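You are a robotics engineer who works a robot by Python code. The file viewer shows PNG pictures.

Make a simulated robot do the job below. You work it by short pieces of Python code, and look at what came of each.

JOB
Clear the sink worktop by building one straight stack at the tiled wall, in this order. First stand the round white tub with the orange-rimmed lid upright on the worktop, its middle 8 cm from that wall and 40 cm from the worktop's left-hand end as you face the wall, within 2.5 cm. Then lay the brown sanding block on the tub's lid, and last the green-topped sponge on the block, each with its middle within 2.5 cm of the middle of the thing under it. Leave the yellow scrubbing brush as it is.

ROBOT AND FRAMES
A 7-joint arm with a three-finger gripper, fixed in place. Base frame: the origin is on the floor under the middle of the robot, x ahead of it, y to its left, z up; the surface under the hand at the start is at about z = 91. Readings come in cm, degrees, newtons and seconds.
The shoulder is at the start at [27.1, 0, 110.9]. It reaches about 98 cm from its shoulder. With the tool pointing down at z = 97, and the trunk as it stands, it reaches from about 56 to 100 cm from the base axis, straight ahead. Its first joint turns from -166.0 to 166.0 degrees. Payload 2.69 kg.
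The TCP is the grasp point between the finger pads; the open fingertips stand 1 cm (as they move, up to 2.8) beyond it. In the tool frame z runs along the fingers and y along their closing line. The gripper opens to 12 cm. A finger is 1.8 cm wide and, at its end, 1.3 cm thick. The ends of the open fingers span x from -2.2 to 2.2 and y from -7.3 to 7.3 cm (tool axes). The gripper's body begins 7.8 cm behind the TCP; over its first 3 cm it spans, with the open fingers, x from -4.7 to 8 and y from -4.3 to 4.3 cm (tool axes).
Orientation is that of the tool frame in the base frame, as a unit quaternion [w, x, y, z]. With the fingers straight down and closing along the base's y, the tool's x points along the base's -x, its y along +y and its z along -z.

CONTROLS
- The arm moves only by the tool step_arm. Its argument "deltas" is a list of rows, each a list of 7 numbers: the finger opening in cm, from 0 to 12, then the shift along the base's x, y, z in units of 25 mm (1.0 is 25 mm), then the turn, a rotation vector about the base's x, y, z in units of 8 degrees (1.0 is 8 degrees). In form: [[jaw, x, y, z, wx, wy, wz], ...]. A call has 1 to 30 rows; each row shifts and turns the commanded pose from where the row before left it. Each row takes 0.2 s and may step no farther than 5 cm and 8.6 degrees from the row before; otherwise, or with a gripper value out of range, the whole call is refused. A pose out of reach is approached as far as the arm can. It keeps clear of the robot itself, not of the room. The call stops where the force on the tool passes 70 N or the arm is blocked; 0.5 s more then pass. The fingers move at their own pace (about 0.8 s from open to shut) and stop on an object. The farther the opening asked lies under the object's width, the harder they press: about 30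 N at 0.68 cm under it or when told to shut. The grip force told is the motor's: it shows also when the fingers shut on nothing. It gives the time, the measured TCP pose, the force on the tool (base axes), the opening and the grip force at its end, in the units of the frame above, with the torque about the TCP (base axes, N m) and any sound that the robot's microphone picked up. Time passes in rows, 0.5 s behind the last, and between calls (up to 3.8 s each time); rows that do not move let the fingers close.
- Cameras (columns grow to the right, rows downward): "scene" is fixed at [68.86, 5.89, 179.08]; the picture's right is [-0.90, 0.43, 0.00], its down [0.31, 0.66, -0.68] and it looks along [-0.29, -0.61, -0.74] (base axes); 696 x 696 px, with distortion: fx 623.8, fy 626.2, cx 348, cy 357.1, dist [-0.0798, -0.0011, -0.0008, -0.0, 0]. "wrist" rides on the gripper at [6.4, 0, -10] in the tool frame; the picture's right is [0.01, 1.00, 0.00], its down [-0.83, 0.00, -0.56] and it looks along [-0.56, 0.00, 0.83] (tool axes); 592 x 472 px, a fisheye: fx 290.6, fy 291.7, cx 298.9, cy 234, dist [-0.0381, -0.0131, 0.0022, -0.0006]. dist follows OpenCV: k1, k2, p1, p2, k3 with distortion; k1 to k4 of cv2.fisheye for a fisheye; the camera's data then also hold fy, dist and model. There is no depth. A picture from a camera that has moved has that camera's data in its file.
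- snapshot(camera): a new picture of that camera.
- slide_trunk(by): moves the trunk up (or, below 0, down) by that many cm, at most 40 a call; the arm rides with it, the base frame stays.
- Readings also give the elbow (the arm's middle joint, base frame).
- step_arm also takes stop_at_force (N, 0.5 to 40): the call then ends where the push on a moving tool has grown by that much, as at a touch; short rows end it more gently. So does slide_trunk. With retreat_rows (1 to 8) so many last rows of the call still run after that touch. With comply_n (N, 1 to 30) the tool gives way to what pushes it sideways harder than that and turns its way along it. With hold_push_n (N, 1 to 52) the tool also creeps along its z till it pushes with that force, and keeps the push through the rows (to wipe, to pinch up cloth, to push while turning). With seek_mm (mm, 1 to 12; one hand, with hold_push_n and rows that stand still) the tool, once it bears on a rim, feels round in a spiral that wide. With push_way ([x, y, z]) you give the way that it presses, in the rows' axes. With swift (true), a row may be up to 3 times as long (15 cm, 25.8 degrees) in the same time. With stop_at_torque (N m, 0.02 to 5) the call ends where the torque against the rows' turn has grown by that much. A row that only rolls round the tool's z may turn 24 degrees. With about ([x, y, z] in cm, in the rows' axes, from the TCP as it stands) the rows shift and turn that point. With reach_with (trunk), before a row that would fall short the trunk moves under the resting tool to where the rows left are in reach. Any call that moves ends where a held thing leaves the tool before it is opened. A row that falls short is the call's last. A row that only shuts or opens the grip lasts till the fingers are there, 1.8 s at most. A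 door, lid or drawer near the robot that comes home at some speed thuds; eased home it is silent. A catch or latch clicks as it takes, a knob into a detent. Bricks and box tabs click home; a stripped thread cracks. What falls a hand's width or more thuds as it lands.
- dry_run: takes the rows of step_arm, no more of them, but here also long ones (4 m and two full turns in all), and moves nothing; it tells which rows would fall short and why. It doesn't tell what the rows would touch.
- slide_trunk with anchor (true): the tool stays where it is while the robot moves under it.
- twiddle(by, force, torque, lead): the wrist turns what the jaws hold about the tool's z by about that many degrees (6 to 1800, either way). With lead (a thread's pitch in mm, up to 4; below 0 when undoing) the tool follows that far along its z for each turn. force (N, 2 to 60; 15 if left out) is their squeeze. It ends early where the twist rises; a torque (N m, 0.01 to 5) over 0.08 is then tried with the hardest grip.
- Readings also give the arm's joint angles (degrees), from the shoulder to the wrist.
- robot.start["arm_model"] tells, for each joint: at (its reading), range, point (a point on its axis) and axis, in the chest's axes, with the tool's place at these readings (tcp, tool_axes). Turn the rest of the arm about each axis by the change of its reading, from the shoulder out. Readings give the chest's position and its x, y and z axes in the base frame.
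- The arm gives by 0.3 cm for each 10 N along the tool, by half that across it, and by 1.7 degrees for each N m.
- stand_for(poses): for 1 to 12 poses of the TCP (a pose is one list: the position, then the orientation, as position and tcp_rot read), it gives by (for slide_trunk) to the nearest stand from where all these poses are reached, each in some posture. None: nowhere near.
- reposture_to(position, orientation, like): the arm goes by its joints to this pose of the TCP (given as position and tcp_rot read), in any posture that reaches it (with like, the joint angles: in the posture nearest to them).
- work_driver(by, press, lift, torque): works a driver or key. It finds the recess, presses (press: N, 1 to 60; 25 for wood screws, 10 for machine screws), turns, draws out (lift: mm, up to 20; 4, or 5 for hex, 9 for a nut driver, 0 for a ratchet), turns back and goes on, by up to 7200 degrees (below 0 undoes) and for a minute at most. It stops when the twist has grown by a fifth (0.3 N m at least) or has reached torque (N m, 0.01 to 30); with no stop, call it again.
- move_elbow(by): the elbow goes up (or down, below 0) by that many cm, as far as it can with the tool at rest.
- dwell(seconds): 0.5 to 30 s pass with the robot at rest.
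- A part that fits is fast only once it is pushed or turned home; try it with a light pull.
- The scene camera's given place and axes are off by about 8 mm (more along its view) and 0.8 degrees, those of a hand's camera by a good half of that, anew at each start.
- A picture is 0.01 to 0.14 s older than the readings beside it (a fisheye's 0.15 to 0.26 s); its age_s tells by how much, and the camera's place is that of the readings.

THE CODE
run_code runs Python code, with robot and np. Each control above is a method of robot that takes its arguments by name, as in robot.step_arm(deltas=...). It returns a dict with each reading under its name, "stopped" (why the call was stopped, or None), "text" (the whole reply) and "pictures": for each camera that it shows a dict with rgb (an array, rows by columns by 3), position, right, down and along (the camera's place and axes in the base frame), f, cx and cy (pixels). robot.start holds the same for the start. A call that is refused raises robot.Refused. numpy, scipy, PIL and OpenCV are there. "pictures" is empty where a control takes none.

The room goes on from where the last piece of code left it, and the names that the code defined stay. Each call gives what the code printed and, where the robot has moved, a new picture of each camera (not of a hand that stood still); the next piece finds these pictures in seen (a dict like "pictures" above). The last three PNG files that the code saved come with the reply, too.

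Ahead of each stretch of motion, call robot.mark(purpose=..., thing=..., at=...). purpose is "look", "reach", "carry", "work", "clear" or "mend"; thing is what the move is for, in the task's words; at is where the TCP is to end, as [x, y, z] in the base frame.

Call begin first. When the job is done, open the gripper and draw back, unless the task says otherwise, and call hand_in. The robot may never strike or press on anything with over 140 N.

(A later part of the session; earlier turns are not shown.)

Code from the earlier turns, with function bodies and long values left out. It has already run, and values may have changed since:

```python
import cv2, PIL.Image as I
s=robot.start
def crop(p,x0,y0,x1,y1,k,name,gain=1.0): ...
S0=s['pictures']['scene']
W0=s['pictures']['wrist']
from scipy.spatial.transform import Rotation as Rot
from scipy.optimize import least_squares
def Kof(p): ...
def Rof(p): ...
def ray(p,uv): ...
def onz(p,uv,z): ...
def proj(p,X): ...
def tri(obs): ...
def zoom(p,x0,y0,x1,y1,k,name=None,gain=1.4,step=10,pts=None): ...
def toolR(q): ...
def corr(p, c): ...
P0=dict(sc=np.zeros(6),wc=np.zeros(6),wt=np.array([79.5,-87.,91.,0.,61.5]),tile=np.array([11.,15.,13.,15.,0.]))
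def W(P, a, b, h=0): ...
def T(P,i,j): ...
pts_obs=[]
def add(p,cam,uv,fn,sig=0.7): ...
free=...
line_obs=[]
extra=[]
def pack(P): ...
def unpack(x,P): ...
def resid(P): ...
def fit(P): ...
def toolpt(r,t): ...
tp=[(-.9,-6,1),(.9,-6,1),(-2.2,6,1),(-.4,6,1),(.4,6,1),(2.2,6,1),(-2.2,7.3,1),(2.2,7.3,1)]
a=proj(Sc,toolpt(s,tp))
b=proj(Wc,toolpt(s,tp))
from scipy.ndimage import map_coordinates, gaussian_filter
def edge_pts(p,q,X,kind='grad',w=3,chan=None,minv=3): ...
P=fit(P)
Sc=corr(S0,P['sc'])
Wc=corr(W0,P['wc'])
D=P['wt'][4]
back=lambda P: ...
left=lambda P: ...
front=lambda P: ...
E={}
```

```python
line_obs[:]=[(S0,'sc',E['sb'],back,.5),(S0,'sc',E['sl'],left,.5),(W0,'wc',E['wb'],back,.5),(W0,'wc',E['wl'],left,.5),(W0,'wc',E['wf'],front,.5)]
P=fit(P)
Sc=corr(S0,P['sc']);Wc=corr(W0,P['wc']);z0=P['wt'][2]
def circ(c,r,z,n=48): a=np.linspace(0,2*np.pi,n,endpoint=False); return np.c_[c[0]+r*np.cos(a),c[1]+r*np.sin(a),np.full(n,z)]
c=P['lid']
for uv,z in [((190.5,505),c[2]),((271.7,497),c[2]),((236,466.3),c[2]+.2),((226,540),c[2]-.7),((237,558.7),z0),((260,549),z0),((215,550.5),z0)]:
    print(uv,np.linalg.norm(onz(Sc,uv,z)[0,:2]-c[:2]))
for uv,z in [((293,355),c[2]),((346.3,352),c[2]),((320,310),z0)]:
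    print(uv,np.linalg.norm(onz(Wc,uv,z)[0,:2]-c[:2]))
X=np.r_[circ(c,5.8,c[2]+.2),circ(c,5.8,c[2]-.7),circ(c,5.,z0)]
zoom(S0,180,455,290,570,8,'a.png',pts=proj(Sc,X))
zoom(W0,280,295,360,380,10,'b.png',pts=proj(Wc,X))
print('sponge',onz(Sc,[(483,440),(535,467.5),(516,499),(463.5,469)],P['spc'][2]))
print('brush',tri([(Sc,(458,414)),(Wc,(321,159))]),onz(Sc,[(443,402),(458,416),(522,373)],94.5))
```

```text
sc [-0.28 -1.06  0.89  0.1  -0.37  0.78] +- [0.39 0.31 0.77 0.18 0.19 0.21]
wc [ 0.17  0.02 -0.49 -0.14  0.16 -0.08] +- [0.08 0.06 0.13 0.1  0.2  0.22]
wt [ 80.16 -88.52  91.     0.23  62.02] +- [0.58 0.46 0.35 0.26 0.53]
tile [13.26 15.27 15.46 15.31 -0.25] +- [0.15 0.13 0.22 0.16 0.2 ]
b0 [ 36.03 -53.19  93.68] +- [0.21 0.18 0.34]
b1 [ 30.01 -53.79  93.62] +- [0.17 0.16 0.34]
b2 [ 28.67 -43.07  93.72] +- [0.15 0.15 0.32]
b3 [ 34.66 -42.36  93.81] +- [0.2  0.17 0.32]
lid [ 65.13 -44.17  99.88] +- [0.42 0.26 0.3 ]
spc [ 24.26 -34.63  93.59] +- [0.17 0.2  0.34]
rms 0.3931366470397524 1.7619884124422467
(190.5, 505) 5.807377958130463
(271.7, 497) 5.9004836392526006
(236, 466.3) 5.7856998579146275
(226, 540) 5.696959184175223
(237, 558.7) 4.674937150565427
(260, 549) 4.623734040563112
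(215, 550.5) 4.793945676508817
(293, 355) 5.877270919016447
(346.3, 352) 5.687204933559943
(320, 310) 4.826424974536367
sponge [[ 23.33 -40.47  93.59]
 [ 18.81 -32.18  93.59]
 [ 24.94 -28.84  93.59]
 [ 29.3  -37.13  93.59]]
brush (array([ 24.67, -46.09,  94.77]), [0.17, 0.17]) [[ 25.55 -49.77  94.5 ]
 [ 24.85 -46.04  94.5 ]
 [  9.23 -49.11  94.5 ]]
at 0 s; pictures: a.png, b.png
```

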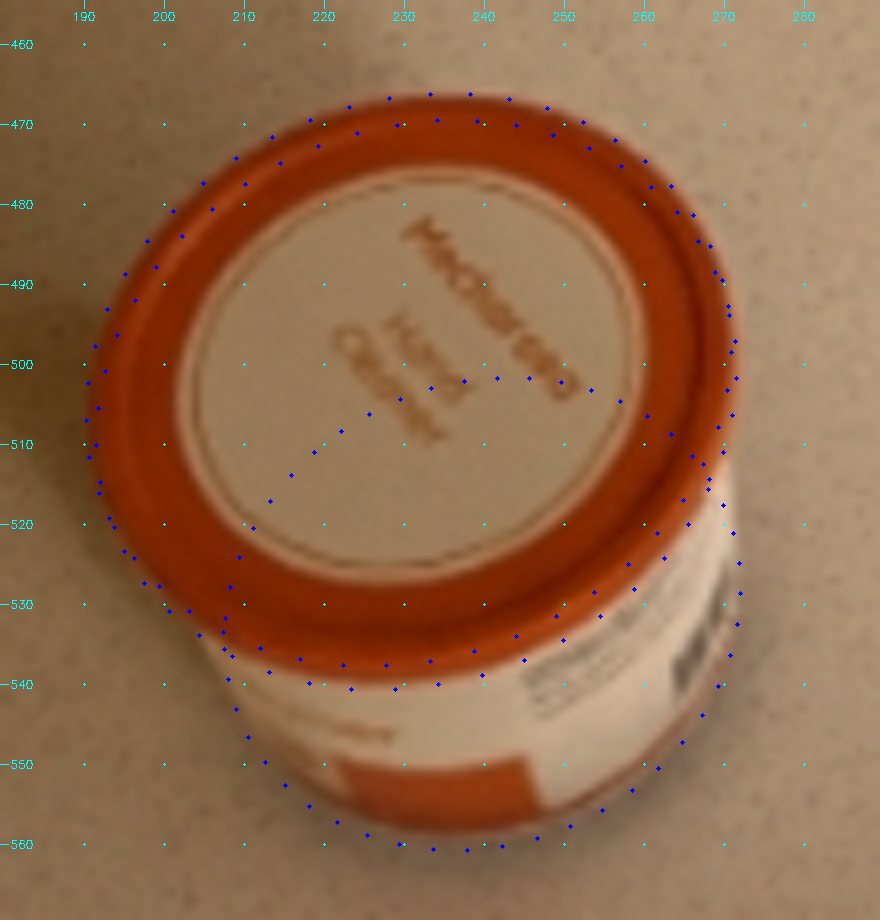

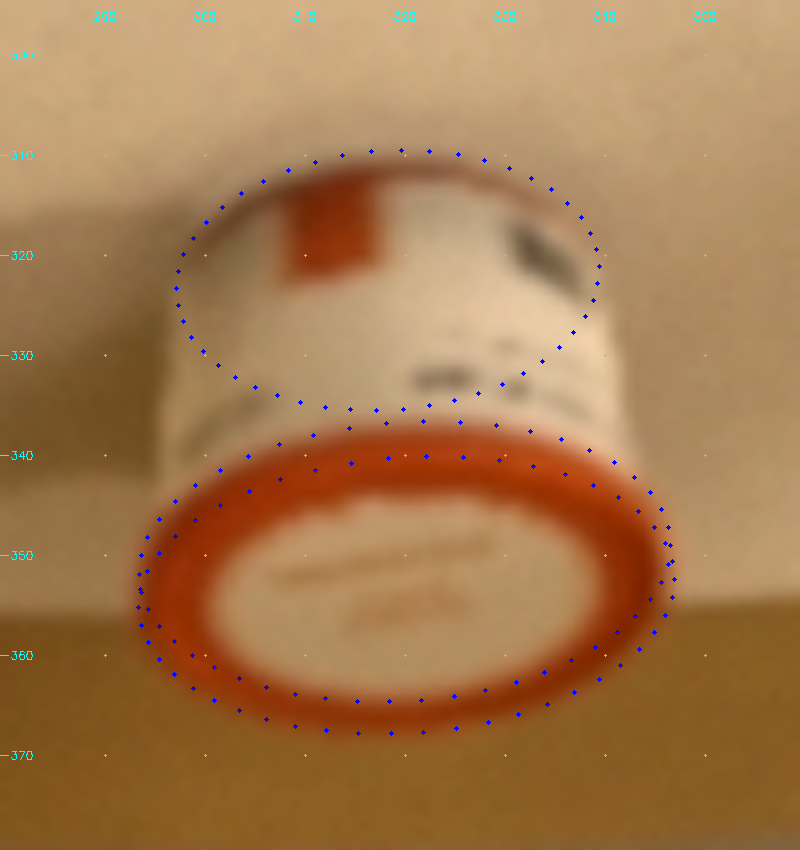

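```python
from scipy.spatial.transform import Slerp
cur=robot.start
def Rdown(yaw): # yaw 0: start orientation (closing along y)
    return Rot.from_euler('z',yaw,degrees=True)*Rot.from_matrix(np.diag([-1.,1,-1]))
def quat(R): q=R.as_quat(); return [q[3],q[0],q[1],q[2]]
def path(pts,blend):
    pts=[np.array(p,float) for p in pts]; out=[pts[0]]
    for i in range(1,len(pts)-1):
        a,b,c=pts[i-1:i+2]
        la,lc=np.linalg.norm(a-b),np.linalg.norm(c-b)
        p=b+(a-b)/la*min(blend,la*.5);q=b+(c-b)/lc*min(blend,lc*.5)
        for t in np.linspace(0,1,15): out.append((1-t)**2*p+2*t*(1-t)*b+t*t*q)
    out.append(pts[-1]); out=np.array(out)
    L=np.r_[0,np.cumsum(np.linalg.norm(np.diff(out,axis=0),axis=1)+1e-9)]
    return out,L
def plan(way,R1,jaw,jaw0=None,vmax=4.0,wmax=7.8,blend=8,turn=(0,1),start=None,nmin=2,jawspan=(0,1)):
    st=start or cur
    R0=Rot.from_matrix(toolR(st['tcp_rot']))
    if R1 is None: R1=R0
    pts,L=path([st['position']]+list(way),blend); rv=(R1*R0.inv()).as_rotvec()
    for n in range(nmin,31):
        ramp=min(3.,n/2); k=np.arange(n)+.5
        v=np.sin(np.pi/2*np.minimum(1,np.minimum(k,n-k)/ramp)); u=np.r_[0,np.cumsum(v)]/v.sum()
        X=np.array([np.interp(u*L[-1],L,pts[:,i]) for i in range(3)]).T
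        f=np.clip((u-turn[0])/(turn[1]-turn[0]),0,1)
        d=np.diff(X,axis=0);w=np.degrees(np.outer(np.diff(f),rv))
        if np.linalg.norm(d,axis=1).max()<=vmax and np.linalg.norm(w,axis=1).max()<=wmax: break
    g=np.clip((u[1:]-jawspan[0])/(jawspan[1]-jawspan[0]),0,1)
    j=np.full(n,jaw) if jaw0 is None else jaw0+(jaw-jaw0)*g
    return np.c_[j,d/2.5,w/8].tolist()
def run(rows,**k):
    global cur
    cur=robot.step_arm(deltas=rows,**k); print(cur['text']); return cur
goal=W(P,40,8-0.15); print(goal)
rows=plan([(60,-44.7,119),(65.1,-44.2,106)],Rdown(-90),12,blend=20,turn=(0,.9))
print(len(rows)); print(robot.dry_run(deltas=rows)['text'])
poses=[[65.1,-44.2,98.5]+quat(Rdown(-90)),[40.1,-80.8,98.5]+quat(Rdown(-90)),[40.1,-80.8,116]+quat(Rdown(-90)),[32.3,-48.1,93.8]+quat(Rdown(-83)),[24.2,-34.6,93.8]+quat(Rdown(-62))]
print(robot.stand_for(poses=poses))
r2=rows+[[12,0,0,-3,0,0,0],[12,0,0,3,0,0,0],[12,-10,-14.6,0,0,0,0],[12,0,0,-3,0,0,0],[12,0,0,7,0,0,0],[12,-3.1,13,-4,0,0,0],[12,0,0,-4.9,0,0,0]]
print(robot.dry_run(deltas=r2)['text'])
```

```text
[ 40.13 -80.83  91.  ]
16
every row is in reach
{'stopped': None, 'text': 'by: None', 'by': None, 'pictures': {}}
would fall short: row 19, 20, 21, 22 (row 19: the arm is stretched; short by 14.4 cm and 0.0 degrees; another posture of the arm reaches the last pose; with reach_with the robot looks for a place from which the rows are in reach)
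at 0 s; pictures: scene, wrist
```

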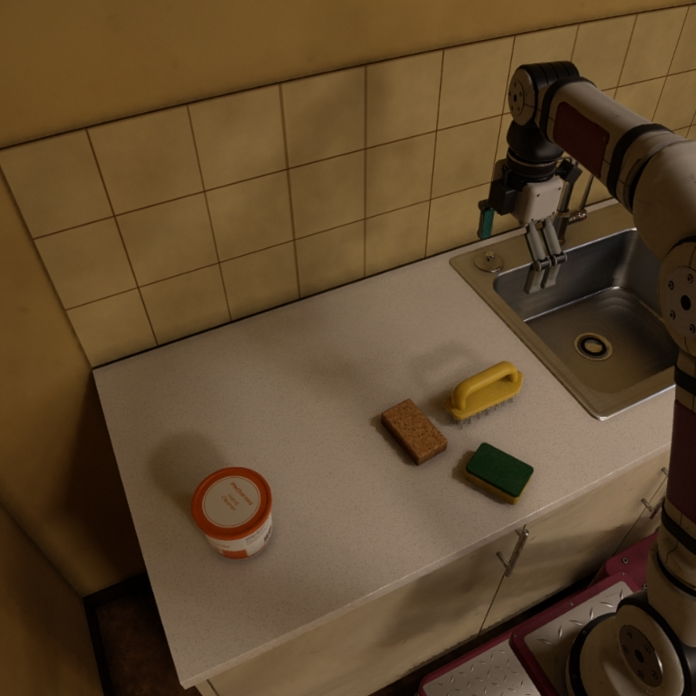

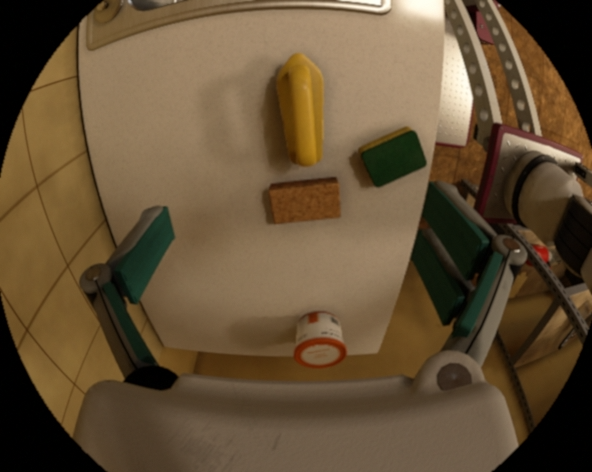

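```python
am=robot.start['arm_model']
chest=np.array(robot.start['chest position']);CA=np.array(robot.start['chest axes']).T
AX=np.array(am['axis']);AX/=np.linalg.norm(AX,axis=1)[:,None];PT=np.array(am['point']);Q0=np.array(am['at']);RG=np.array(am['range'])
def fk(q):
    R=np.eye(3);t=np.zeros(3);pts=[]
    for a,p,d in zip(AX,PT,np.radians(np.array(q)-Q0)):
        pts.append(R@p+t); r=Rot.from_rotvec(a*d).as_matrix(); t=t+R@(p-r@p); R=R@r
    return chest+CA@(R@np.array(am['tcp'])+t),CA@R@np.array(am['tool_axes']).T,chest+np.array(pts)@CA.T
def ik(X,R,q0):
    def f(q):
        p,M,_=fk(q); return np.r_[p-X,np.degrees((Rot.from_matrix(M)*R.inv()).as_rotvec())*.4,q[2]*1e-3]
    s_=least_squares(f,np.clip(q0,RG[:,0]+1,RG[:,1]-1),bounds=(RG[:,0],RG[:,1])); return s_.x,np.linalg.norm(s_.fun[:6])
def Rt(head,tilt,roll=0):
    # head: compass of the fingers' horizontal direction (deg from +x); camera underneath when roll=0
    return Rot.from_euler('z',head,degrees=True)*Rot.from_euler('y',-tilt,degrees=True)*Rdown(0)*Rot.from_euler('z',roll,degrees=True)
print(Rt(-90,35).as_matrix())
for e in (2,10,20,40,130,147):
    q=Q0.copy();q[3]=e;pp=fk(q)[2];print(e,np.linalg.norm(pp[5]-pp[1]))
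for tilt in (25,30,35,40):
    print('tilt',tilt)
    for n,X,h in [('tub',(65.1,-44.2,99),-70),('goal',(40.1,-80.8,99),-84),('goal+',(40.1,-80.8,103),-84),('top',(40.1,-80.8,108),-84),('block',(32.3,-48.1,94),-83),('sponge',(24.2,-34.6,94),-62)]:
        q,e=ik(np.array(X),Rt(h,tilt),np.array([80,40,0,80,0,30,0.]))
        print('  ',n,q.round(0),round(e,2),robot.stand_for(poses=[list(X)+quat(Rt(h,tilt))])['by'])
```

```text
[[-0.    1.    0.  ]
 [ 0.82  0.   -0.57]
 [-0.57 -0.   -0.82]]
2 74.11490923893537
10 74.38324586343988
20 74.2108615341099
40 72.18338556467978
130 38.47089146153527
147 28.726056520753353
tilt 25
   tub [ 45.  29.   0. 108. -28.  22.  49.] 0.0 0.0
   goal [80. 65. -0. 37. -2. 53.  4.] 0.0 None
   goal+ [80. 64. -0. 32. -2. 58.  4.] 0.0 None
   top [80. 67. -0. 18. -2. 70.  4.] 0.0 None
   block [ 84.  25.   0. 130.  28.   1. -29.] 0.0 0.0
   sponge [ 132.   17.   28.  147.   83.    9. -126.] 0.97 -10.0
tilt 30
   tub [ 44.  29.   0. 111. -45.  18.  67.] 0.0 0.0
   goal [80. 60. -0. 48. -3. 41.  5.] 0.0 0.0
   goal+ [80. 59. -0. 45. -3. 46.  5.] 0.0 None
   top [80. 58.  0. 39. -2. 53.  5.] 0.0 None
   block [ 84.  24.   0. 133.  -4.  -7.   3.] 0.0 0.0
   sponge [ 157.   26.   54.  147.  124.    1. -172.] 1.95 -10.0
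tilt 35
   tub [ 43.  28.  -0. 115. -72.  16.  93.] 0.0 0.0
   goal [80. 57. -0. 57. -4. 31.  7.] 0.0 0.0
   goal+ [80. 55. -0. 54. -4. 36.  6.] 0.0 0.0
   top [80. 53. -0. 50. -3. 42.  5.] 0.0 0.0
   block [ 84.  25.   0. 136.  -2. -16.   1.] 0.0 0.0
   sponge [ 160.   29.   54.  147.  120.    5. -172.] 2.86 -10.0
tilt 40
   tub [ 43.  28.  -0. 118. -98.  17. 121.] 0.0 0.0
   goal [80. 55. -0. 63. -7. 22.  9.] 0.0 0.0
   goal+ [80. 53. -0. 62. -6. 26.  8.] 0.0 0.0
   top [80. 50. -0. 58. -5. 32.  7.] 0.0 0.0
   block [ 84.  26.   0. 139.  -2. -25.   1.] 0.0 0.0
   sponge [ 162.   31.   52.  147.  115.   10. -172.] 3.66 -20.0
at 0 s; pictures: scene, wrist
```

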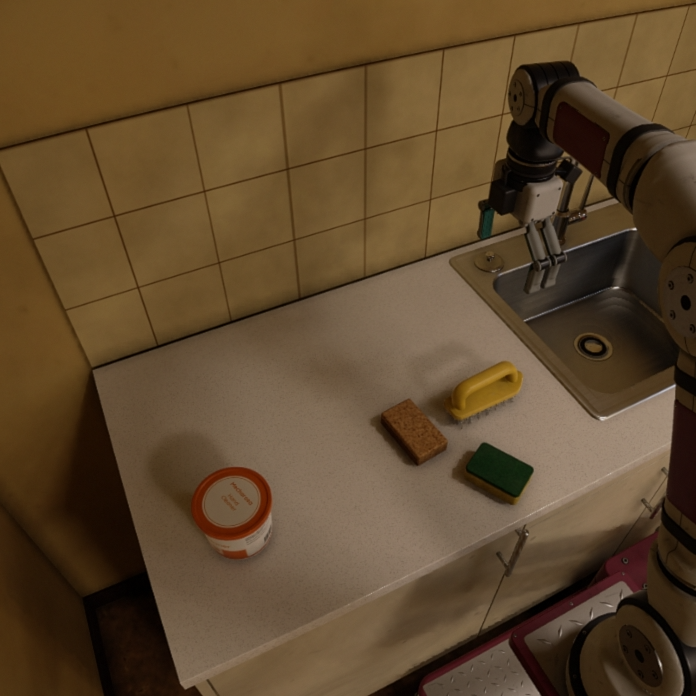

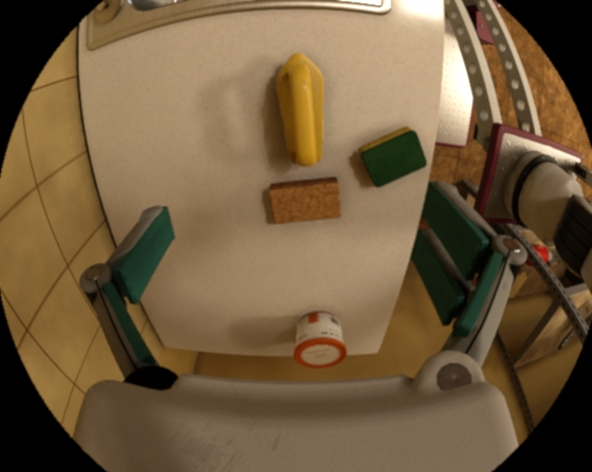

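```python
def longrows(seq,start=None):
    st=start or cur; X=np.array(st['position']);R=Rot.from_matrix(toolR(st['tcp_rot']));rows=[]
    for X1,R1 in seq:
        X1=np.array(X1,float); rows.append([12]+list((X1-X)/2.5)+list(np.degrees((R1*R.inv()).as_rotvec())/8)); X,R=X1,R1
    return rows
def dry(seq):
    try: return robot.dry_run(deltas=longrows(seq))['text']
    except robot.Refused as e: return 'refused '+str(e)
for tilt in (26,28,30,33):
    seq=[((62,-40.5,107),Rt(-49,33)),((65.1,-44.2,99),Rt(-49,33)),((65.1,-44.2,104),Rt(-49,33)),((40.1,-81.4,103),Rt(-83,33)),((40.1,-81.4,99),Rt(-83,33)),((39,-74,109),Rt(-83,33)),
     ((32.3,-48.1,104),Rt(-83,tilt)),((32.3,-48.1,94),Rt(-83,tilt)),((32.3,-50,106),Rt(-83,tilt)),((40.1,-80,108),Rt(-90,tilt)),((40.1,-80,103),Rt(-90,tilt))]
    print(tilt,dry(seq))
    for nm,h,mid in [('c',118,-166),('b',-152,-121),('a',-62,-76)]:
        seq=[((40.1,-72,112),Rt(-90,tilt)),((35,-55,110),Rt(mid,tilt)),((24.2,-34.6,102),Rt(h,tilt)),((24.2,-34.6,94),Rt(h,tilt)),((24.2,-34.6,104),Rt(h,tilt)),((35,-55,110),Rt(mid,tilt)),((40.1,-80,109),Rt(-90,tilt)),((40.1,-80,106),Rt(-90,tilt))]
        print('   ',nm,dry(seq))
```

```text
26 every row is in reach
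    c every row is in reach
    b every row is in reach
    a would fall short: row 4, 5 (row 4: joint 4 at its end (1 is at the shoulder); short by 6.0 cm and 0.0 degrees; another posture of the arm reaches the last pose; with reach_with the robot looks for a place from which the rows are in reach)
28 every row is in reach
    c every row is in reach
    b every row is in reach
    a would fall short: row 4, 5 (row 4: joint 4 at its end (1 is at the shoulder); short by 7.9 cm and 0.0 degrees; another posture of the arm reaches the last pose; with reach_with the robot looks for a place from which the rows are in reach)
30 every row is in reach
    c every row is in reach
    b every row is in reach
    a would fall short: row 3, 4, 5 (row 3: joint 4 at its end (1 is at the shoulder); short by 1.0 cm and 0.0 degrees; another posture of the arm reaches the last pose; with reach_with the robot looks for a place from which the rows are in reach)
33 every row is in reach
    c every row is in reach
    b every row is in reach
    a would fall short: row 3, 4, 5 (row 3: joint 4 at its end (1 is at the shoulder); short by 2.3 cm and 1.0 degrees; another posture of the arm reaches the last pose; with reach_with the robot looks for a place from which the rows are in reach)
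at 0 s; pictures: scene, wrist
```

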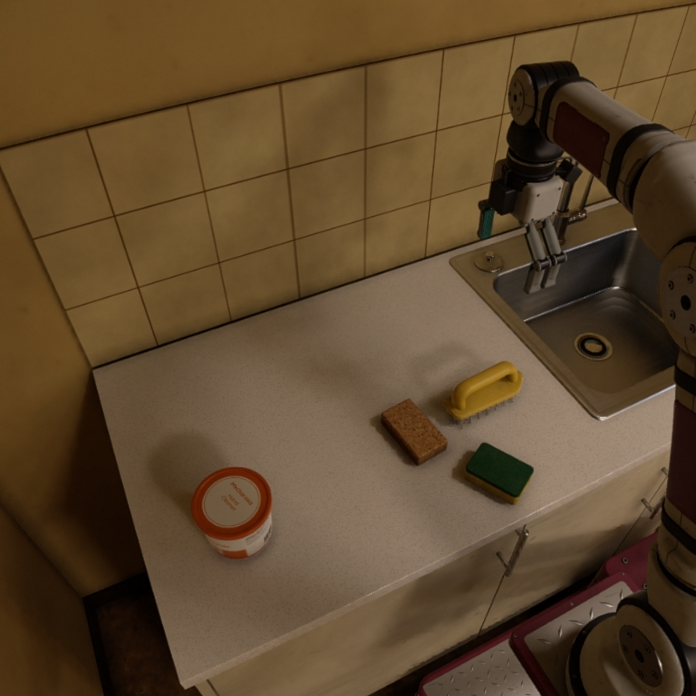

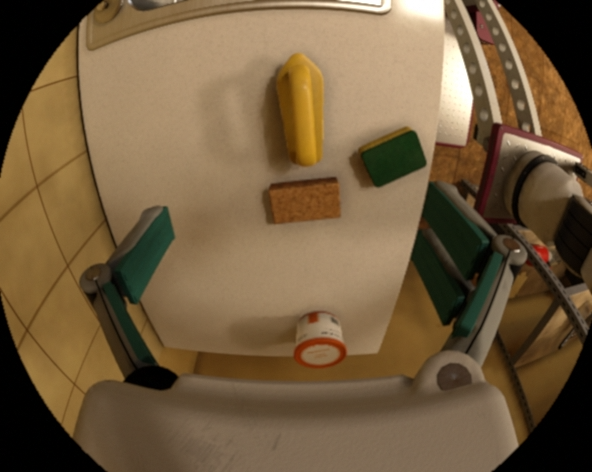

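```python
Rtub=Rt(-52,28); tz=Rtub.as_matrix()[:,2]
G=np.array([65.1,-44.2,99.7])+1.0*tz
H=G-7*tz
rows=plan([H-8*tz,H],Rtub,12,blend=20,turn=(0,.9))
print(len(rows),robot.dry_run(deltas=rows)['text'])
robot.mark(purpose='reach',thing='round white tub with the orange-rimmed lid',at=G.round(1).tolist())
r1=run(rows); print(H)
```

```text
16 every row is in reach
t: 4.3
position: [63.27, -42.06, 105.07]
tcp_rot: [0.218, 0.424, 0.872, -0.106]
contact_force: [0.1, 0.4, -0.2]
torque: [0.04, -0.01, 0.03]
opening: 11.99
gripper_force: 0.1
joint angles: [52.1, 18.7, 4.1, 114.1, -8.9, 19.4, 11.1]
elbow: [37.17, -12.55, 146.98]
joints allow a turn about the tool's z of: [230.0, -230.0]
trunk travel left (down, up): [-40.6, 18.0]
chest position: [27.17, 0.01, 110.79]
chest axes: [[1.0, 0.0, -0.0007], [0.0, 1.0, 0.0004], [0.0007, -0.0004, 1.0]]
[ 63.37 -41.98 105.  ]
at 4 s; pictures: scene, wrist
```

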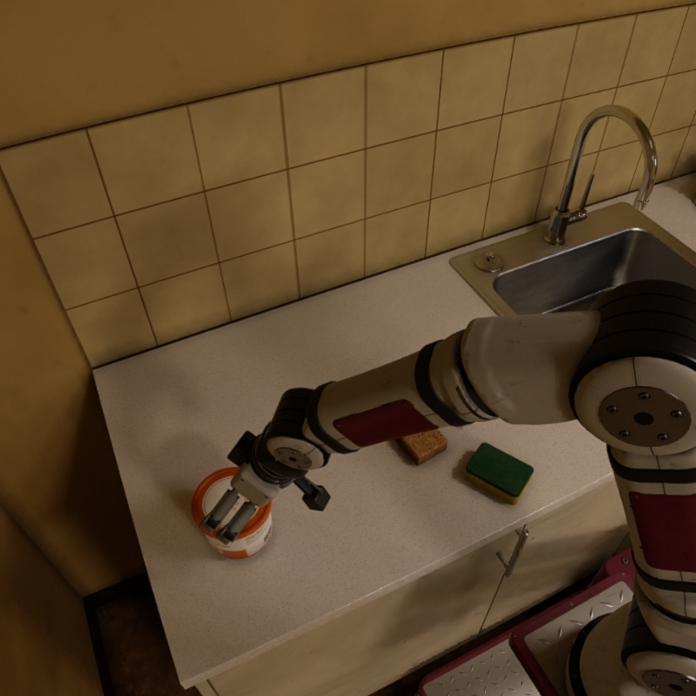

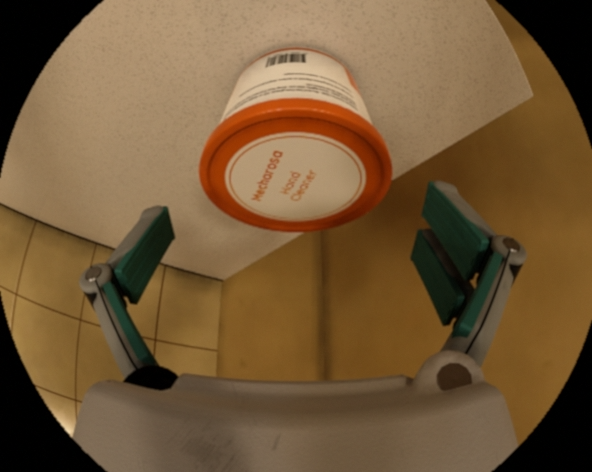

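```python
W1=seen['wrist'];S1=seen['scene']
print(W1['position'],r1['pictures']['wrist']['position'])
W1c=corr(W1,P['wc'])
c=P['lid']
X=np.r_[circ(c,5.75,c[2]+.2),circ(c,5.75,c[2]-.7),circ(c,4.8,z0)]
zoom(W1,180,30,420,250,5,'a.png',1.3,pts=proj(W1c,X))
zoom(W1,0,180,260,420,4,'b.png',1.8,20,pts=proj(W1c,[T(P,i,j) for i in range(3) for j in range(2)]+[W(P,0,0)]))
zoom(S1,180,420,345,570,6,'c.png',1.8,pts=proj(Sc,toolpt(r1,tp)))
print(proj(W1c,[W(P,0,0),W(P,0,P['wt'][4])]))
```

```text
Traceback (most recent call last):
  File "code12", line 3, in <module>
    print(W1['position'],r1['pictures']['wrist']['position'])
                         ~~~~~~~~~~~~~~^^^^^^^^^
KeyError: 'wrist'
at 4 s; pictures: none, as the robot has not moved
```

```python
W1c=corr(W1,P['wc'])
c=P['lid']
X=np.r_[circ(c,5.75,c[2]+.2),circ(c,5.75,c[2]-.7),circ(c,4.8,z0)]
zoom(W1,180,30,420,250,5,'a.png',1.3,pts=proj(W1c,X))
zoom(W1,0,180,260,420,4,'b.png',1.8,20,pts=proj(W1c,[T(P,i,j) for i in range(3) for j in range(2)]+[W(P,0,0)]))
zoom(S1,180,420,345,570,6,'c.png',1.8,pts=proj(Sc,toolpt(r1,tp)))
print(proj(W1c,[W(P,0,0),W(P,0,P['wt'][4])]))
for r,w in((s,W0),(r1,W1)): print((w['position']-r['position'])@toolR(r['tcp_rot']),(toolR(r['tcp_rot']).T@Rof(w)).round(4).tolist())
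```

```text
[[225.03 278.01]
 [533.87  93.26]]
[ 6.58 -0.11 -9.7 ] [[0.0043, -0.8308, -0.5566], [1.0, 0.0028, 0.0036], [-0.0014, -0.5566, 0.8308]]
[ 6.38 -0.03 -9.91] [[0.0038, -0.8321, -0.5546], [1.0, 0.0036, 0.0014], [0.0009, -0.5546, 0.8321]]
at 4 s; pictures: a.png, b.png, c.png
```

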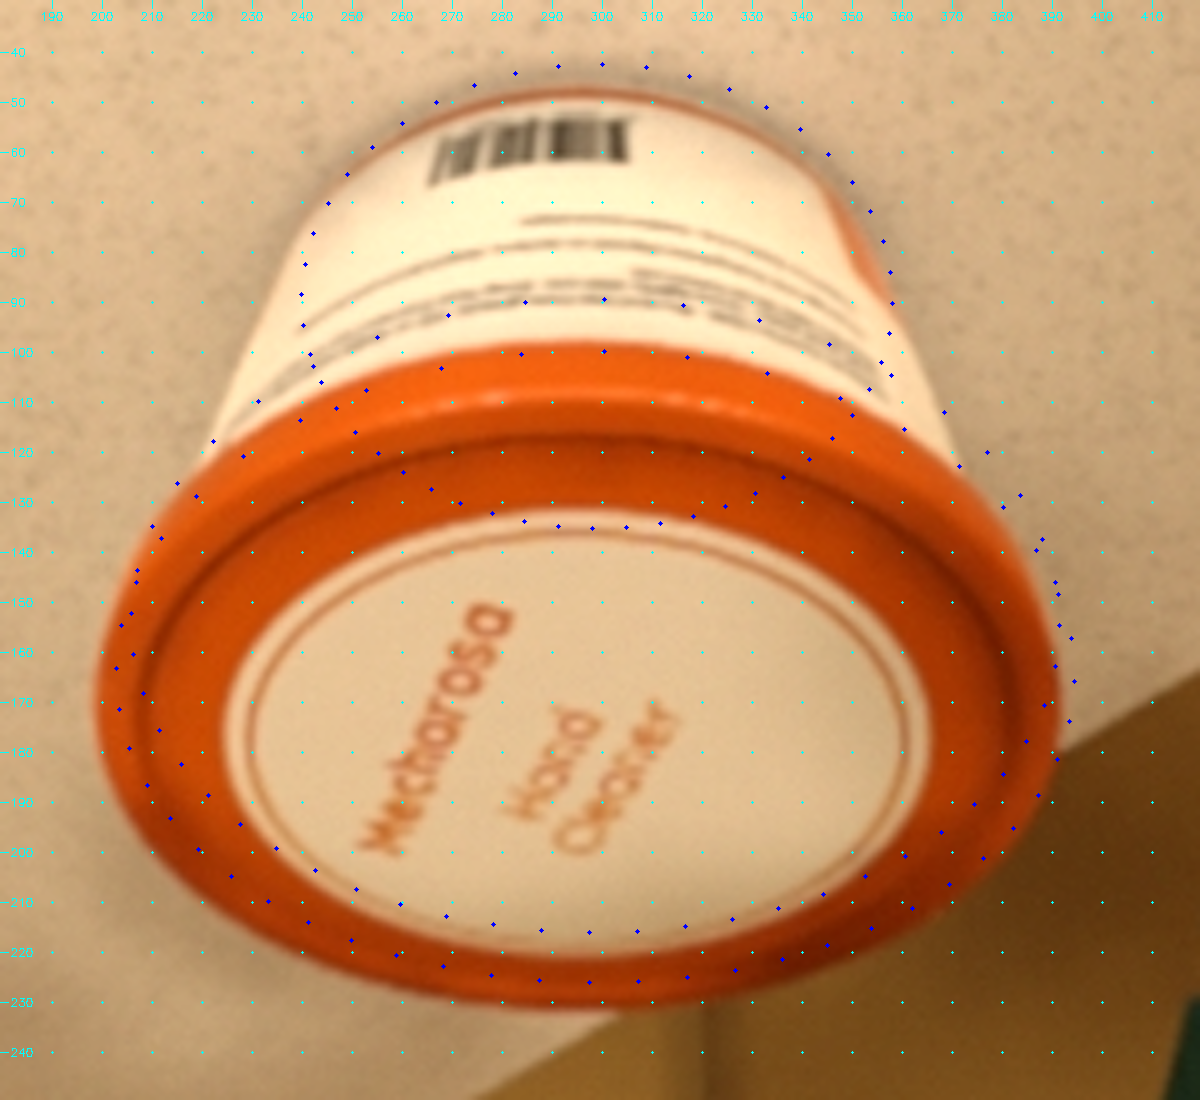

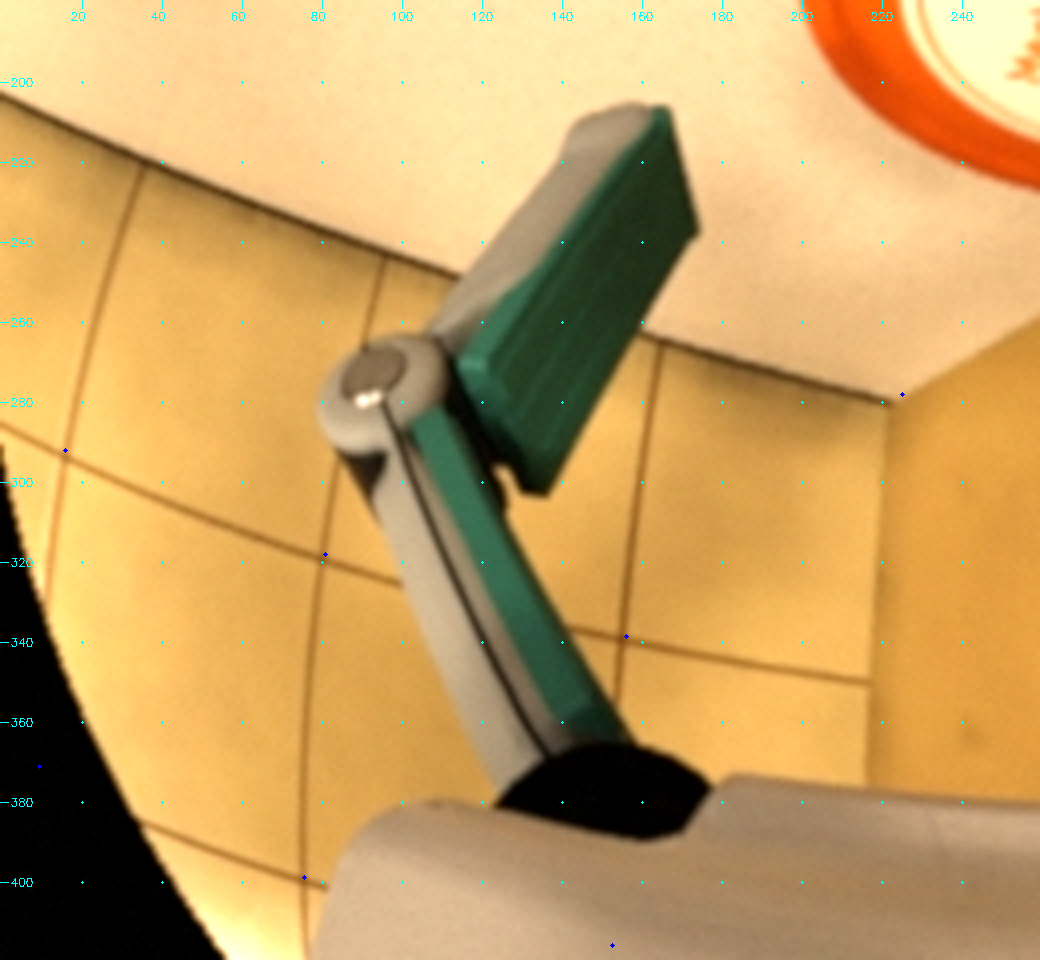

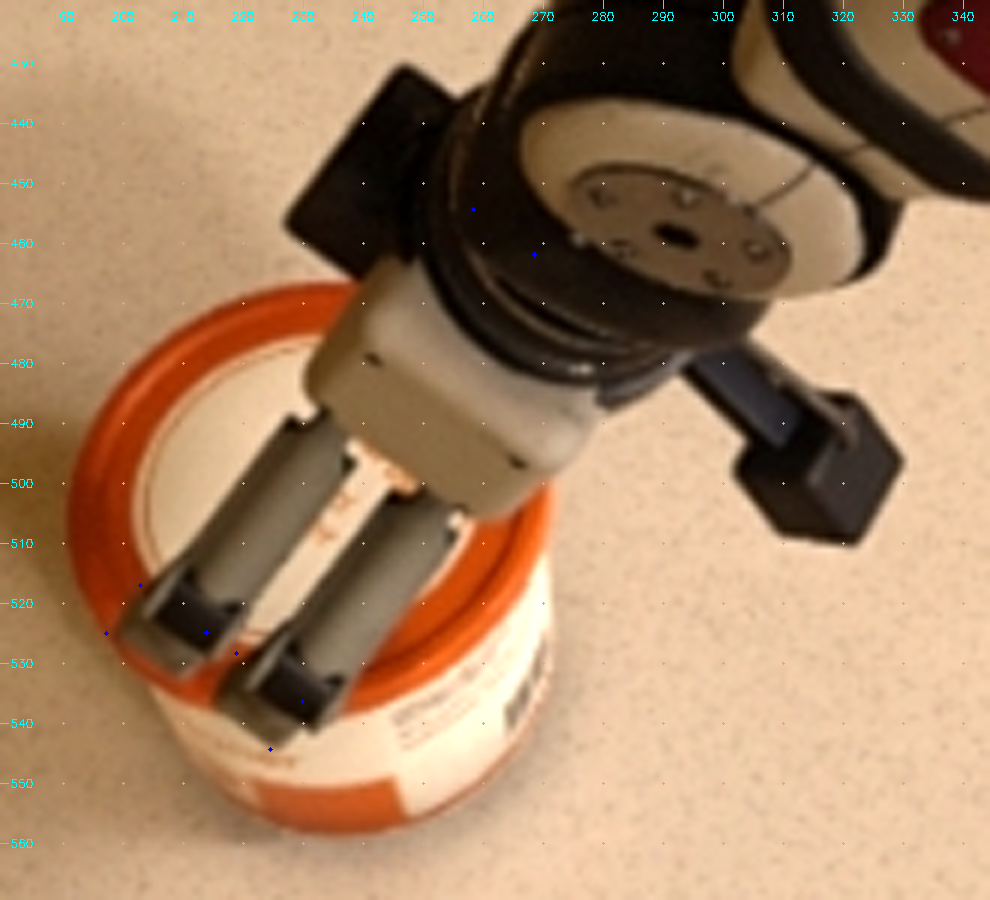

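```python
# per-picture pose noise, fingertips against the nominal mount
Rct=np.array([[0.004,-0.8315,-0.5556],[1,0.003,0.0025],[0,-0.5556,0.8315]])
WT=dict(W0);WT['position']=np.array([6.42,-0.02,-9.96]);WT['right'],WT['down'],WT['along']=Rct.T
pts_obs[:]=pts_obs[:-3]
for t,uv in [((-.9,-6,1),(175,237.7)),((.9,-6,1),(167,206)),((2.2,6,1),(430,181.3)),((-2.2,6,1),(410.5,259))]:
    add(WT,'wc',uv,lambda P,t=t:np.array(t,float),1.5)
noise={id(W0):'n0',id(W1):'n1'};P['n0']=np.zeros(6);P['n1']=np.zeros(6)
def CAM(P,p,cam): return corr(p,P[cam]+(P[noise[id(p)]] if id(p) in noise else 0))
def resid(P):
    r=[P['sc']/np.array([.6,.6,1.0,.6,.6,.6]),P['wc']/np.array([.35,.35,.5,.35,.35,.35]),[(P['wt'][2]-91)/0.6],[P['tile'][4]/0.7]]
    for k in noise.values(): r.append(P[k]/np.array([.12,.12,.12,.12,.12,.12]))
    cache={}
    def C(p,cam):
        if id(p) not in cache: cache[id(p)]=CAM(P,p,cam)
        return cache[id(p)]
    for p,cam,uv,fn,sig in pts_obs: r.append((proj(C(p,cam),fn(P))[0]-uv)/sig)
    for p,cam,uvs,fn,sig in line_obs:
        q=C(p,cam);A,B=fn(P);n=np.cross(A-q['position'],B-q['position']);n/=np.linalg.norm(n)
        r.append(ray(q,uvs)@n*p['f']/sig)
    for f in extra: r.append(f(P,C))
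    return np.concatenate(r)
for (i,j),uv in {(0,0):(155.2,340),(1,0):(80.3,319.3),(2,0):(15.8,294),(1,1):(75.2,399.8)}.items():
    add(W1,'wc',uv,lambda P,i=i,j=j:T(P,i,j))
add(W1,'wc',(223.3,280.2),lambda P:W(P,0,0))
E['w1l']=edge_pts(W1,W1c,[W(P,0,b) for b in (3,8,13,18,42,46,50,54,58,61)],w=6)
line_obs.append((W1,'wc',E['w1l'],left,.5))
def ell(cx,cy,a,b,n=24): t=np.linspace(0,2*np.pi,n,endpoint=False); return np.c_[cx+a*np.cos(t),cy+b*np.sin(t)]
lab1=edge_pts(W1,W1c,onz(W1c,ell(295,176.3,70.7,45),100),'pos',w=4,chan=(0,.5,.5))
lab0=edge_pts(S0,Sc,circ(c,4.22,c[2],24),w=2.5,chan=(0,.5,.5))
labw=edge_pts(W0,Wc,circ(c,4.22,c[2],16),w=2.5,chan=(0,.5,.5))
P['lr']=np.array([4.22])
def circres(p,cam,uv,key='lid'):
    def f(P,C):
        q=C(p,cam);X=onz(q,uv,P[key][2]);d=X-P[key];d/=np.linalg.norm(d,axis=1)[:,None]
        return (np.linalg.norm(X-P[key],axis=1)-P['lr'][0])/(np.linalg.norm(P[key]-q['position'])/p['f']*0.8)
    return f
extra[:]=[circres(W1,'wc',lab1),circres(S0,'sc',lab0)]
print(len(lab1),len(lab0))
P=fit(P)
Sc=CAM(P,S0,'sc');Wc=CAM(P,W0,'wc');W1c=CAM(P,W1,'wc');WTc=CAM(P,WT,'wc');c=P['lid'];z0=P['wt'][2]
for dz in (-.4,0,.3): print(dz,[round(np.linalg.norm(onz(W1c,uv,c[2]+dz)[0,:2]-c[:2]),2) for uv in [(198.3,170),(392,170),(295,232),(295,97.5),(295,109)]])
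print('base',np.linalg.norm(onz(W1c,(295,47),z0)[0,:2]-c[:2]))
def intool(q,X): return WTc['position']+((np.array(X)-q['position'])@Rof(q))@Rof(WTc).T
print('lid in tool, by camera',intool(W1c,c),'by pose',(c-r1['position'])@toolR(r1['tcp_rot']))
X=np.r_[circ(c,5.75,c[2]+.2),circ(c,5.75,c[2]-.7),circ(c,4.8,z0),circ(c,P['lr'][0],c[2])]
zoom(W1,150,30,450,280,4,'a.png',1.3,pts=np.r_[proj(W1c,X),proj(WTc,tp)])
```

```text
24 24
sc [-0.59 -1.21  1.14  0.08 -0.18  0.98] +- [0.28 0.29 0.31 0.17 0.15 0.14]
wc [ 0.13 -0.23 -0.38 -0.12  0.09  0.11] +- [0.06 0.05 0.09 0.12 0.17 0.15]
wt [ 79.88 -88.94  90.89  -0.06  62.04] +- [0.22 0.31 0.2  0.18 0.28]
tile [13.25 15.28 15.41 15.33 -0.31] +- [0.1  0.07 0.15 0.1  0.17]
b0 [ 35.9  -53.41  93.54] +- [0.14 0.17 0.25]
b1 [ 29.87 -53.98  93.47] +- [0.13 0.17 0.26]
b2 [ 28.58 -43.24  93.58] +- [0.13 0.15 0.23]
b3 [ 34.59 -42.56  93.68] +- [0.14 0.16 0.24]
lid [ 65.03 -44.44 100.03] +- [0.16 0.15 0.16]
spc [ 24.2  -34.78  93.46] +- [0.15 0.16 0.25]
n0 [-0.07  0.06 -0.12 -0.05 -0.05  0.04] +- [0.12 0.11 0.14 0.11 0.11 0.1 ]
n1 [ 0.01 -0.07 -0.04  0.04  0.03 -0.01] +- [0.11 0.11 0.12 0.11 0.11 0.1 ]
lr [4.24] +- [0.03]
rms 0.4103003566231482 2.167799828993198
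-0.4 [np.float64(5.92), np.float64(5.92), np.float64(6.65), np.float64(6.05), np.float64(5.36)]
0 [np.float64(5.82), np.float64(5.83), np.float64(5.92), np.float64(6.33), np.float64(5.66)]
0.3 [np.float64(5.76), np.float64(5.79), np.float64(5.37), np.float64(6.53), np.float64(5.89)]
base 4.755875976911506
lid in tool, by camera [-0.31 -0.07  5.77] by pose [-0.24 -0.09  5.84]
at 4 s; pictures: a.png
```

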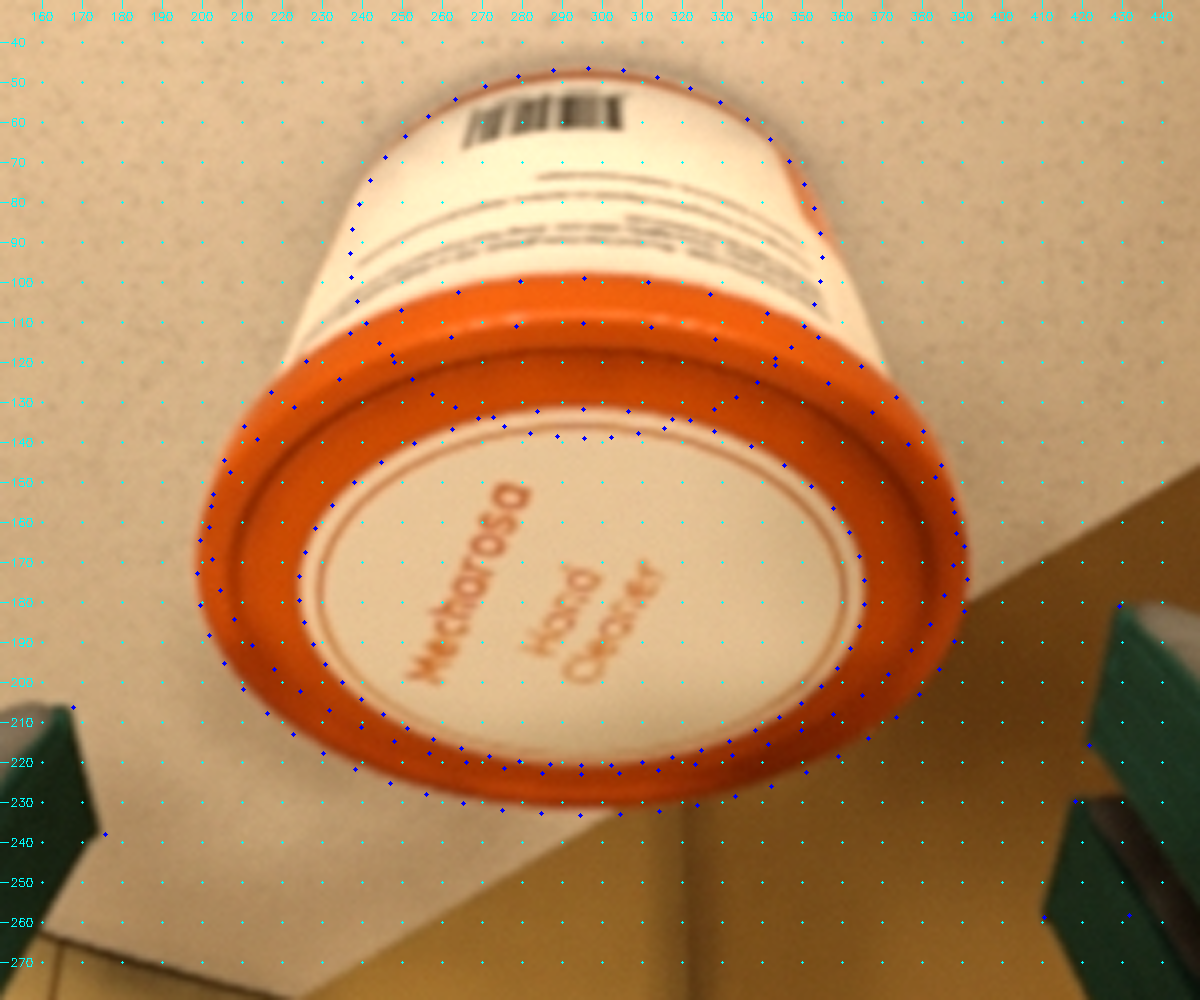

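```python
M=toolR(r1['tcp_rot']); lidw=np.array(r1['position'])+M@np.array([-0.29,-0.06,5.8])
fw=np.array([tz[0],tz[1],0]);fw/=np.linalg.norm(fw)
G=lidw+[0,0,-.25]+1.1*tz
mid=lidw-2.0*fw+[0,0,0.6]
rows=plan([mid,G],None,12,vmax=0.9,blend=4)
robot.mark(purpose='reach',thing='round white tub with the orange-rimmed lid',at=G.round(1).tolist())
r2=run(rows,stop_at_force=5); print(G,r2['stopped'])
if r2['stopped'] is None and np.linalg.norm(r2['contact_force'])<3:
    r3=run([[10.8,0,0,0,0,0,0]]*3)
```

```text
t: 8.1
position: [65.4, -44.88, 98.74]
tcp_rot: [0.218, 0.424, 0.872, -0.106]
contact_force: [0.6, 0.0, 0.3]
torque: [-0.01, 0.0, 0.01]
opening: 11.99
gripper_force: 0.4
joint angles: [50.5, 28.6, 1.8, 110.6, -10.0, 13.1, 12.1]
elbow: [41.48, -17.1, 143.39]
joints allow a turn about the tool's z of: [230.0, -240.0]
trunk travel left (down, up): [-40.6, 18.0]
chest position: [27.18, 0.0, 110.79]
chest axes: [[1.0, 0.0, -0.0008], [0.0, 1.0, 0.0006], [0.0008, -0.0006, 1.0]]
[ 65.38 -44.85  98.87] None
t: 9.0
position: [65.41, -44.72, 98.77]
tcp_rot: [0.217, 0.424, 0.873, -0.105]
contact_force: [1.3, 0.7, 2.6]
mean force: [0.78, 0.85, 1.0]
torque: [-0.03, -0.01, 0.0]
opening: 11.69
gripper_force: 29.4
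joint angles: [50.4, 28.5, 1.8, 110.5, -10.0, 13.2, 12.1]
elbow: [41.21, -17.09, 143.68]
joints allow a turn about the tool's z of: [230.0, -240.0]
trunk travel left (down, up): [-40.6, 18.0]
chest position: [27.18, 0.01, 110.79]
chest axes: [[1.0, 0.0, -0.0008], [0.0, 1.0, 0.0005], [0.0008, -0.0005, 1.0]]
at 9 s; pictures: scene, wrist
```

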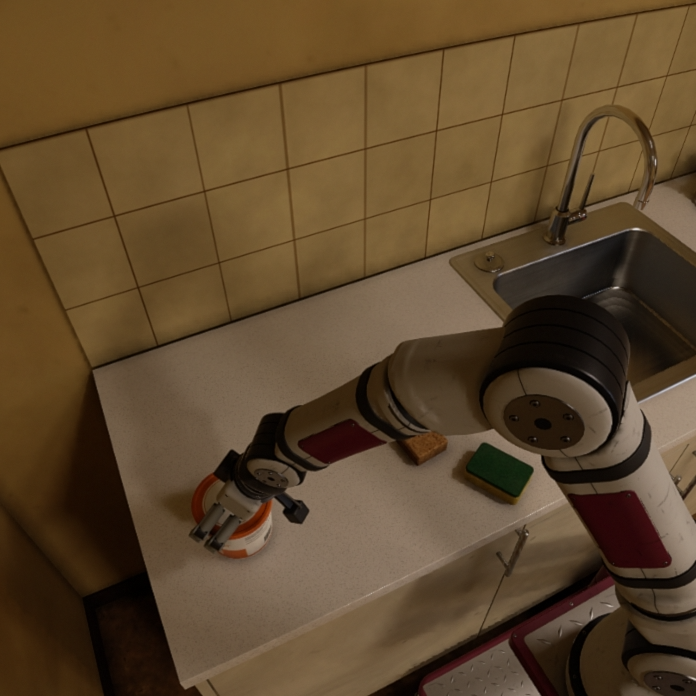

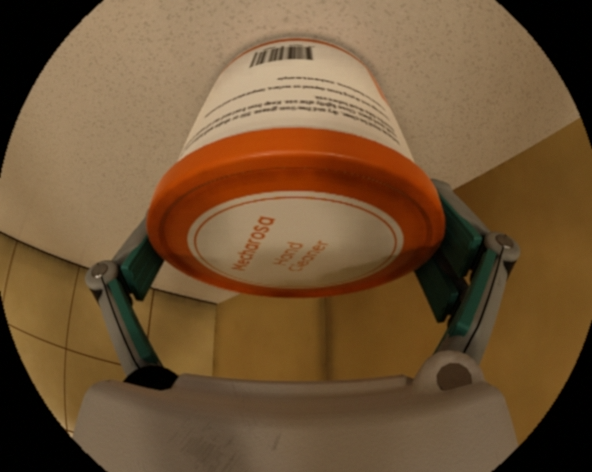

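```python
W2=seen['wrist']
goal=W(P,40,8-0.25); print(goal)
off=toolR(r3['tcp_rot']).T@(lidw-np.array([65.4,-44.8,98.76]))  # lid middle in the tool frame
Rg=Rt(-82,28)
Gp=np.array([goal[0],goal[1],lidw[2]])-Rg.apply(off); print(off,Gp)
robot.mark(purpose='carry',thing='round white tub with the orange-rimmed lid',at=Gp.round(1).tolist())
r4=run(plan([np.array(cur['position'])+[0,0,2],np.array(cur['position'])+[-.6,-.9,4]],None,10.8,vmax=1.3))
rows=plan([Gp+[2,3,4.5],Gp+[0,0,2.2]],Rg,10.8,vmax=3.0,blend=6)
print(len(rows),robot.dry_run(deltas=rows)['text'])
```

```text
[ 39.88 -81.15  90.89]
[-0.19 -0.04 -1.4 ] [ 39.99 -81.63  98.76]
t: 10.5
position: [64.79, -45.7, 102.85]
tcp_rot: [0.217, 0.424, 0.873, -0.105]
contact_force: [-0.7, -0.4, -0.5]
torque: [0.0, 0.0, -0.02]
opening: 11.69
gripper_force: 29.3
joint angles: [53.7, 25.1, 4.4, 108.1, -8.5, 19.1, 9.2]
elbow: [39.23, -16.07, 144.93]
joints allow a turn about the tool's z of: [230.0, -230.0]
trunk travel left (down, up): [-40.6, 18.0]
chest position: [27.18, 0.0, 110.79]
chest axes: [[1.0, 0.0, -0.0008], [0.0, 1.0, 0.0005], [0.0008, -0.0005, 1.0]]
heard: pop
17 every row is in reach
at 11 s; pictures: scene, wrist
```

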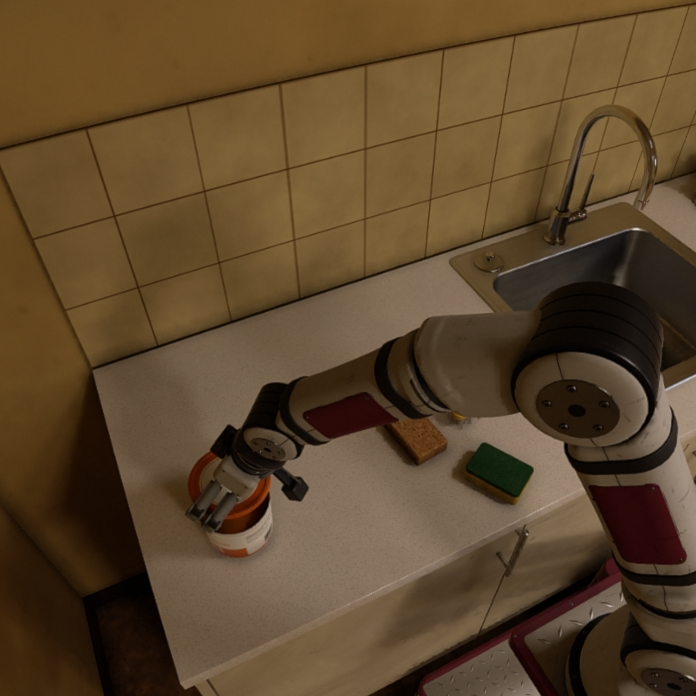

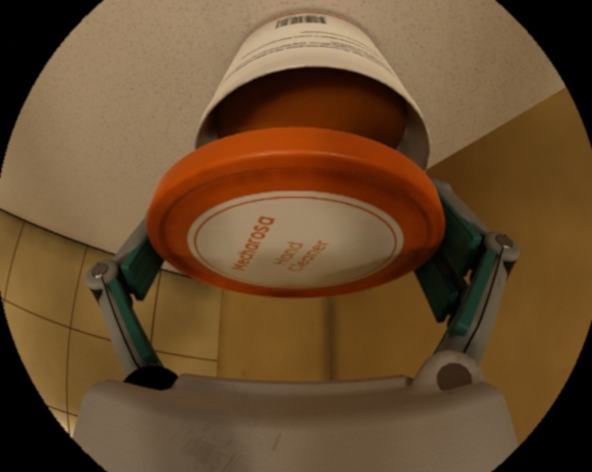

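```python
W3=seen['wrist'];S3=seen['scene']
W3c=CAM(P,W3,'wc');W2c=CAM(P,W2,'wc')
X=np.r_[circ(c,5.5,c[2]-.1),circ(c,4.78,z0)]
zoom(W3,130,0,470,310,4,'a.png',1.4,pts=proj(W3c,X))
zoom(W2,130,0,470,310,4,'b.png',1.4,pts=proj(W2c,np.r_[circ(c,4.24,c[2]),circ(c,4.78,z0)]))
I.fromarray(np.hstack([zoom(S3,180,440,290,570,6,None,1.8,pts=proj(Sc,X)),zoom(S0,180,440,290,570,6,None,1.8,pts=proj(Sc,X))])).save('c.png')
```

```text
at 11 s; pictures: a.png, b.png, c.png
```

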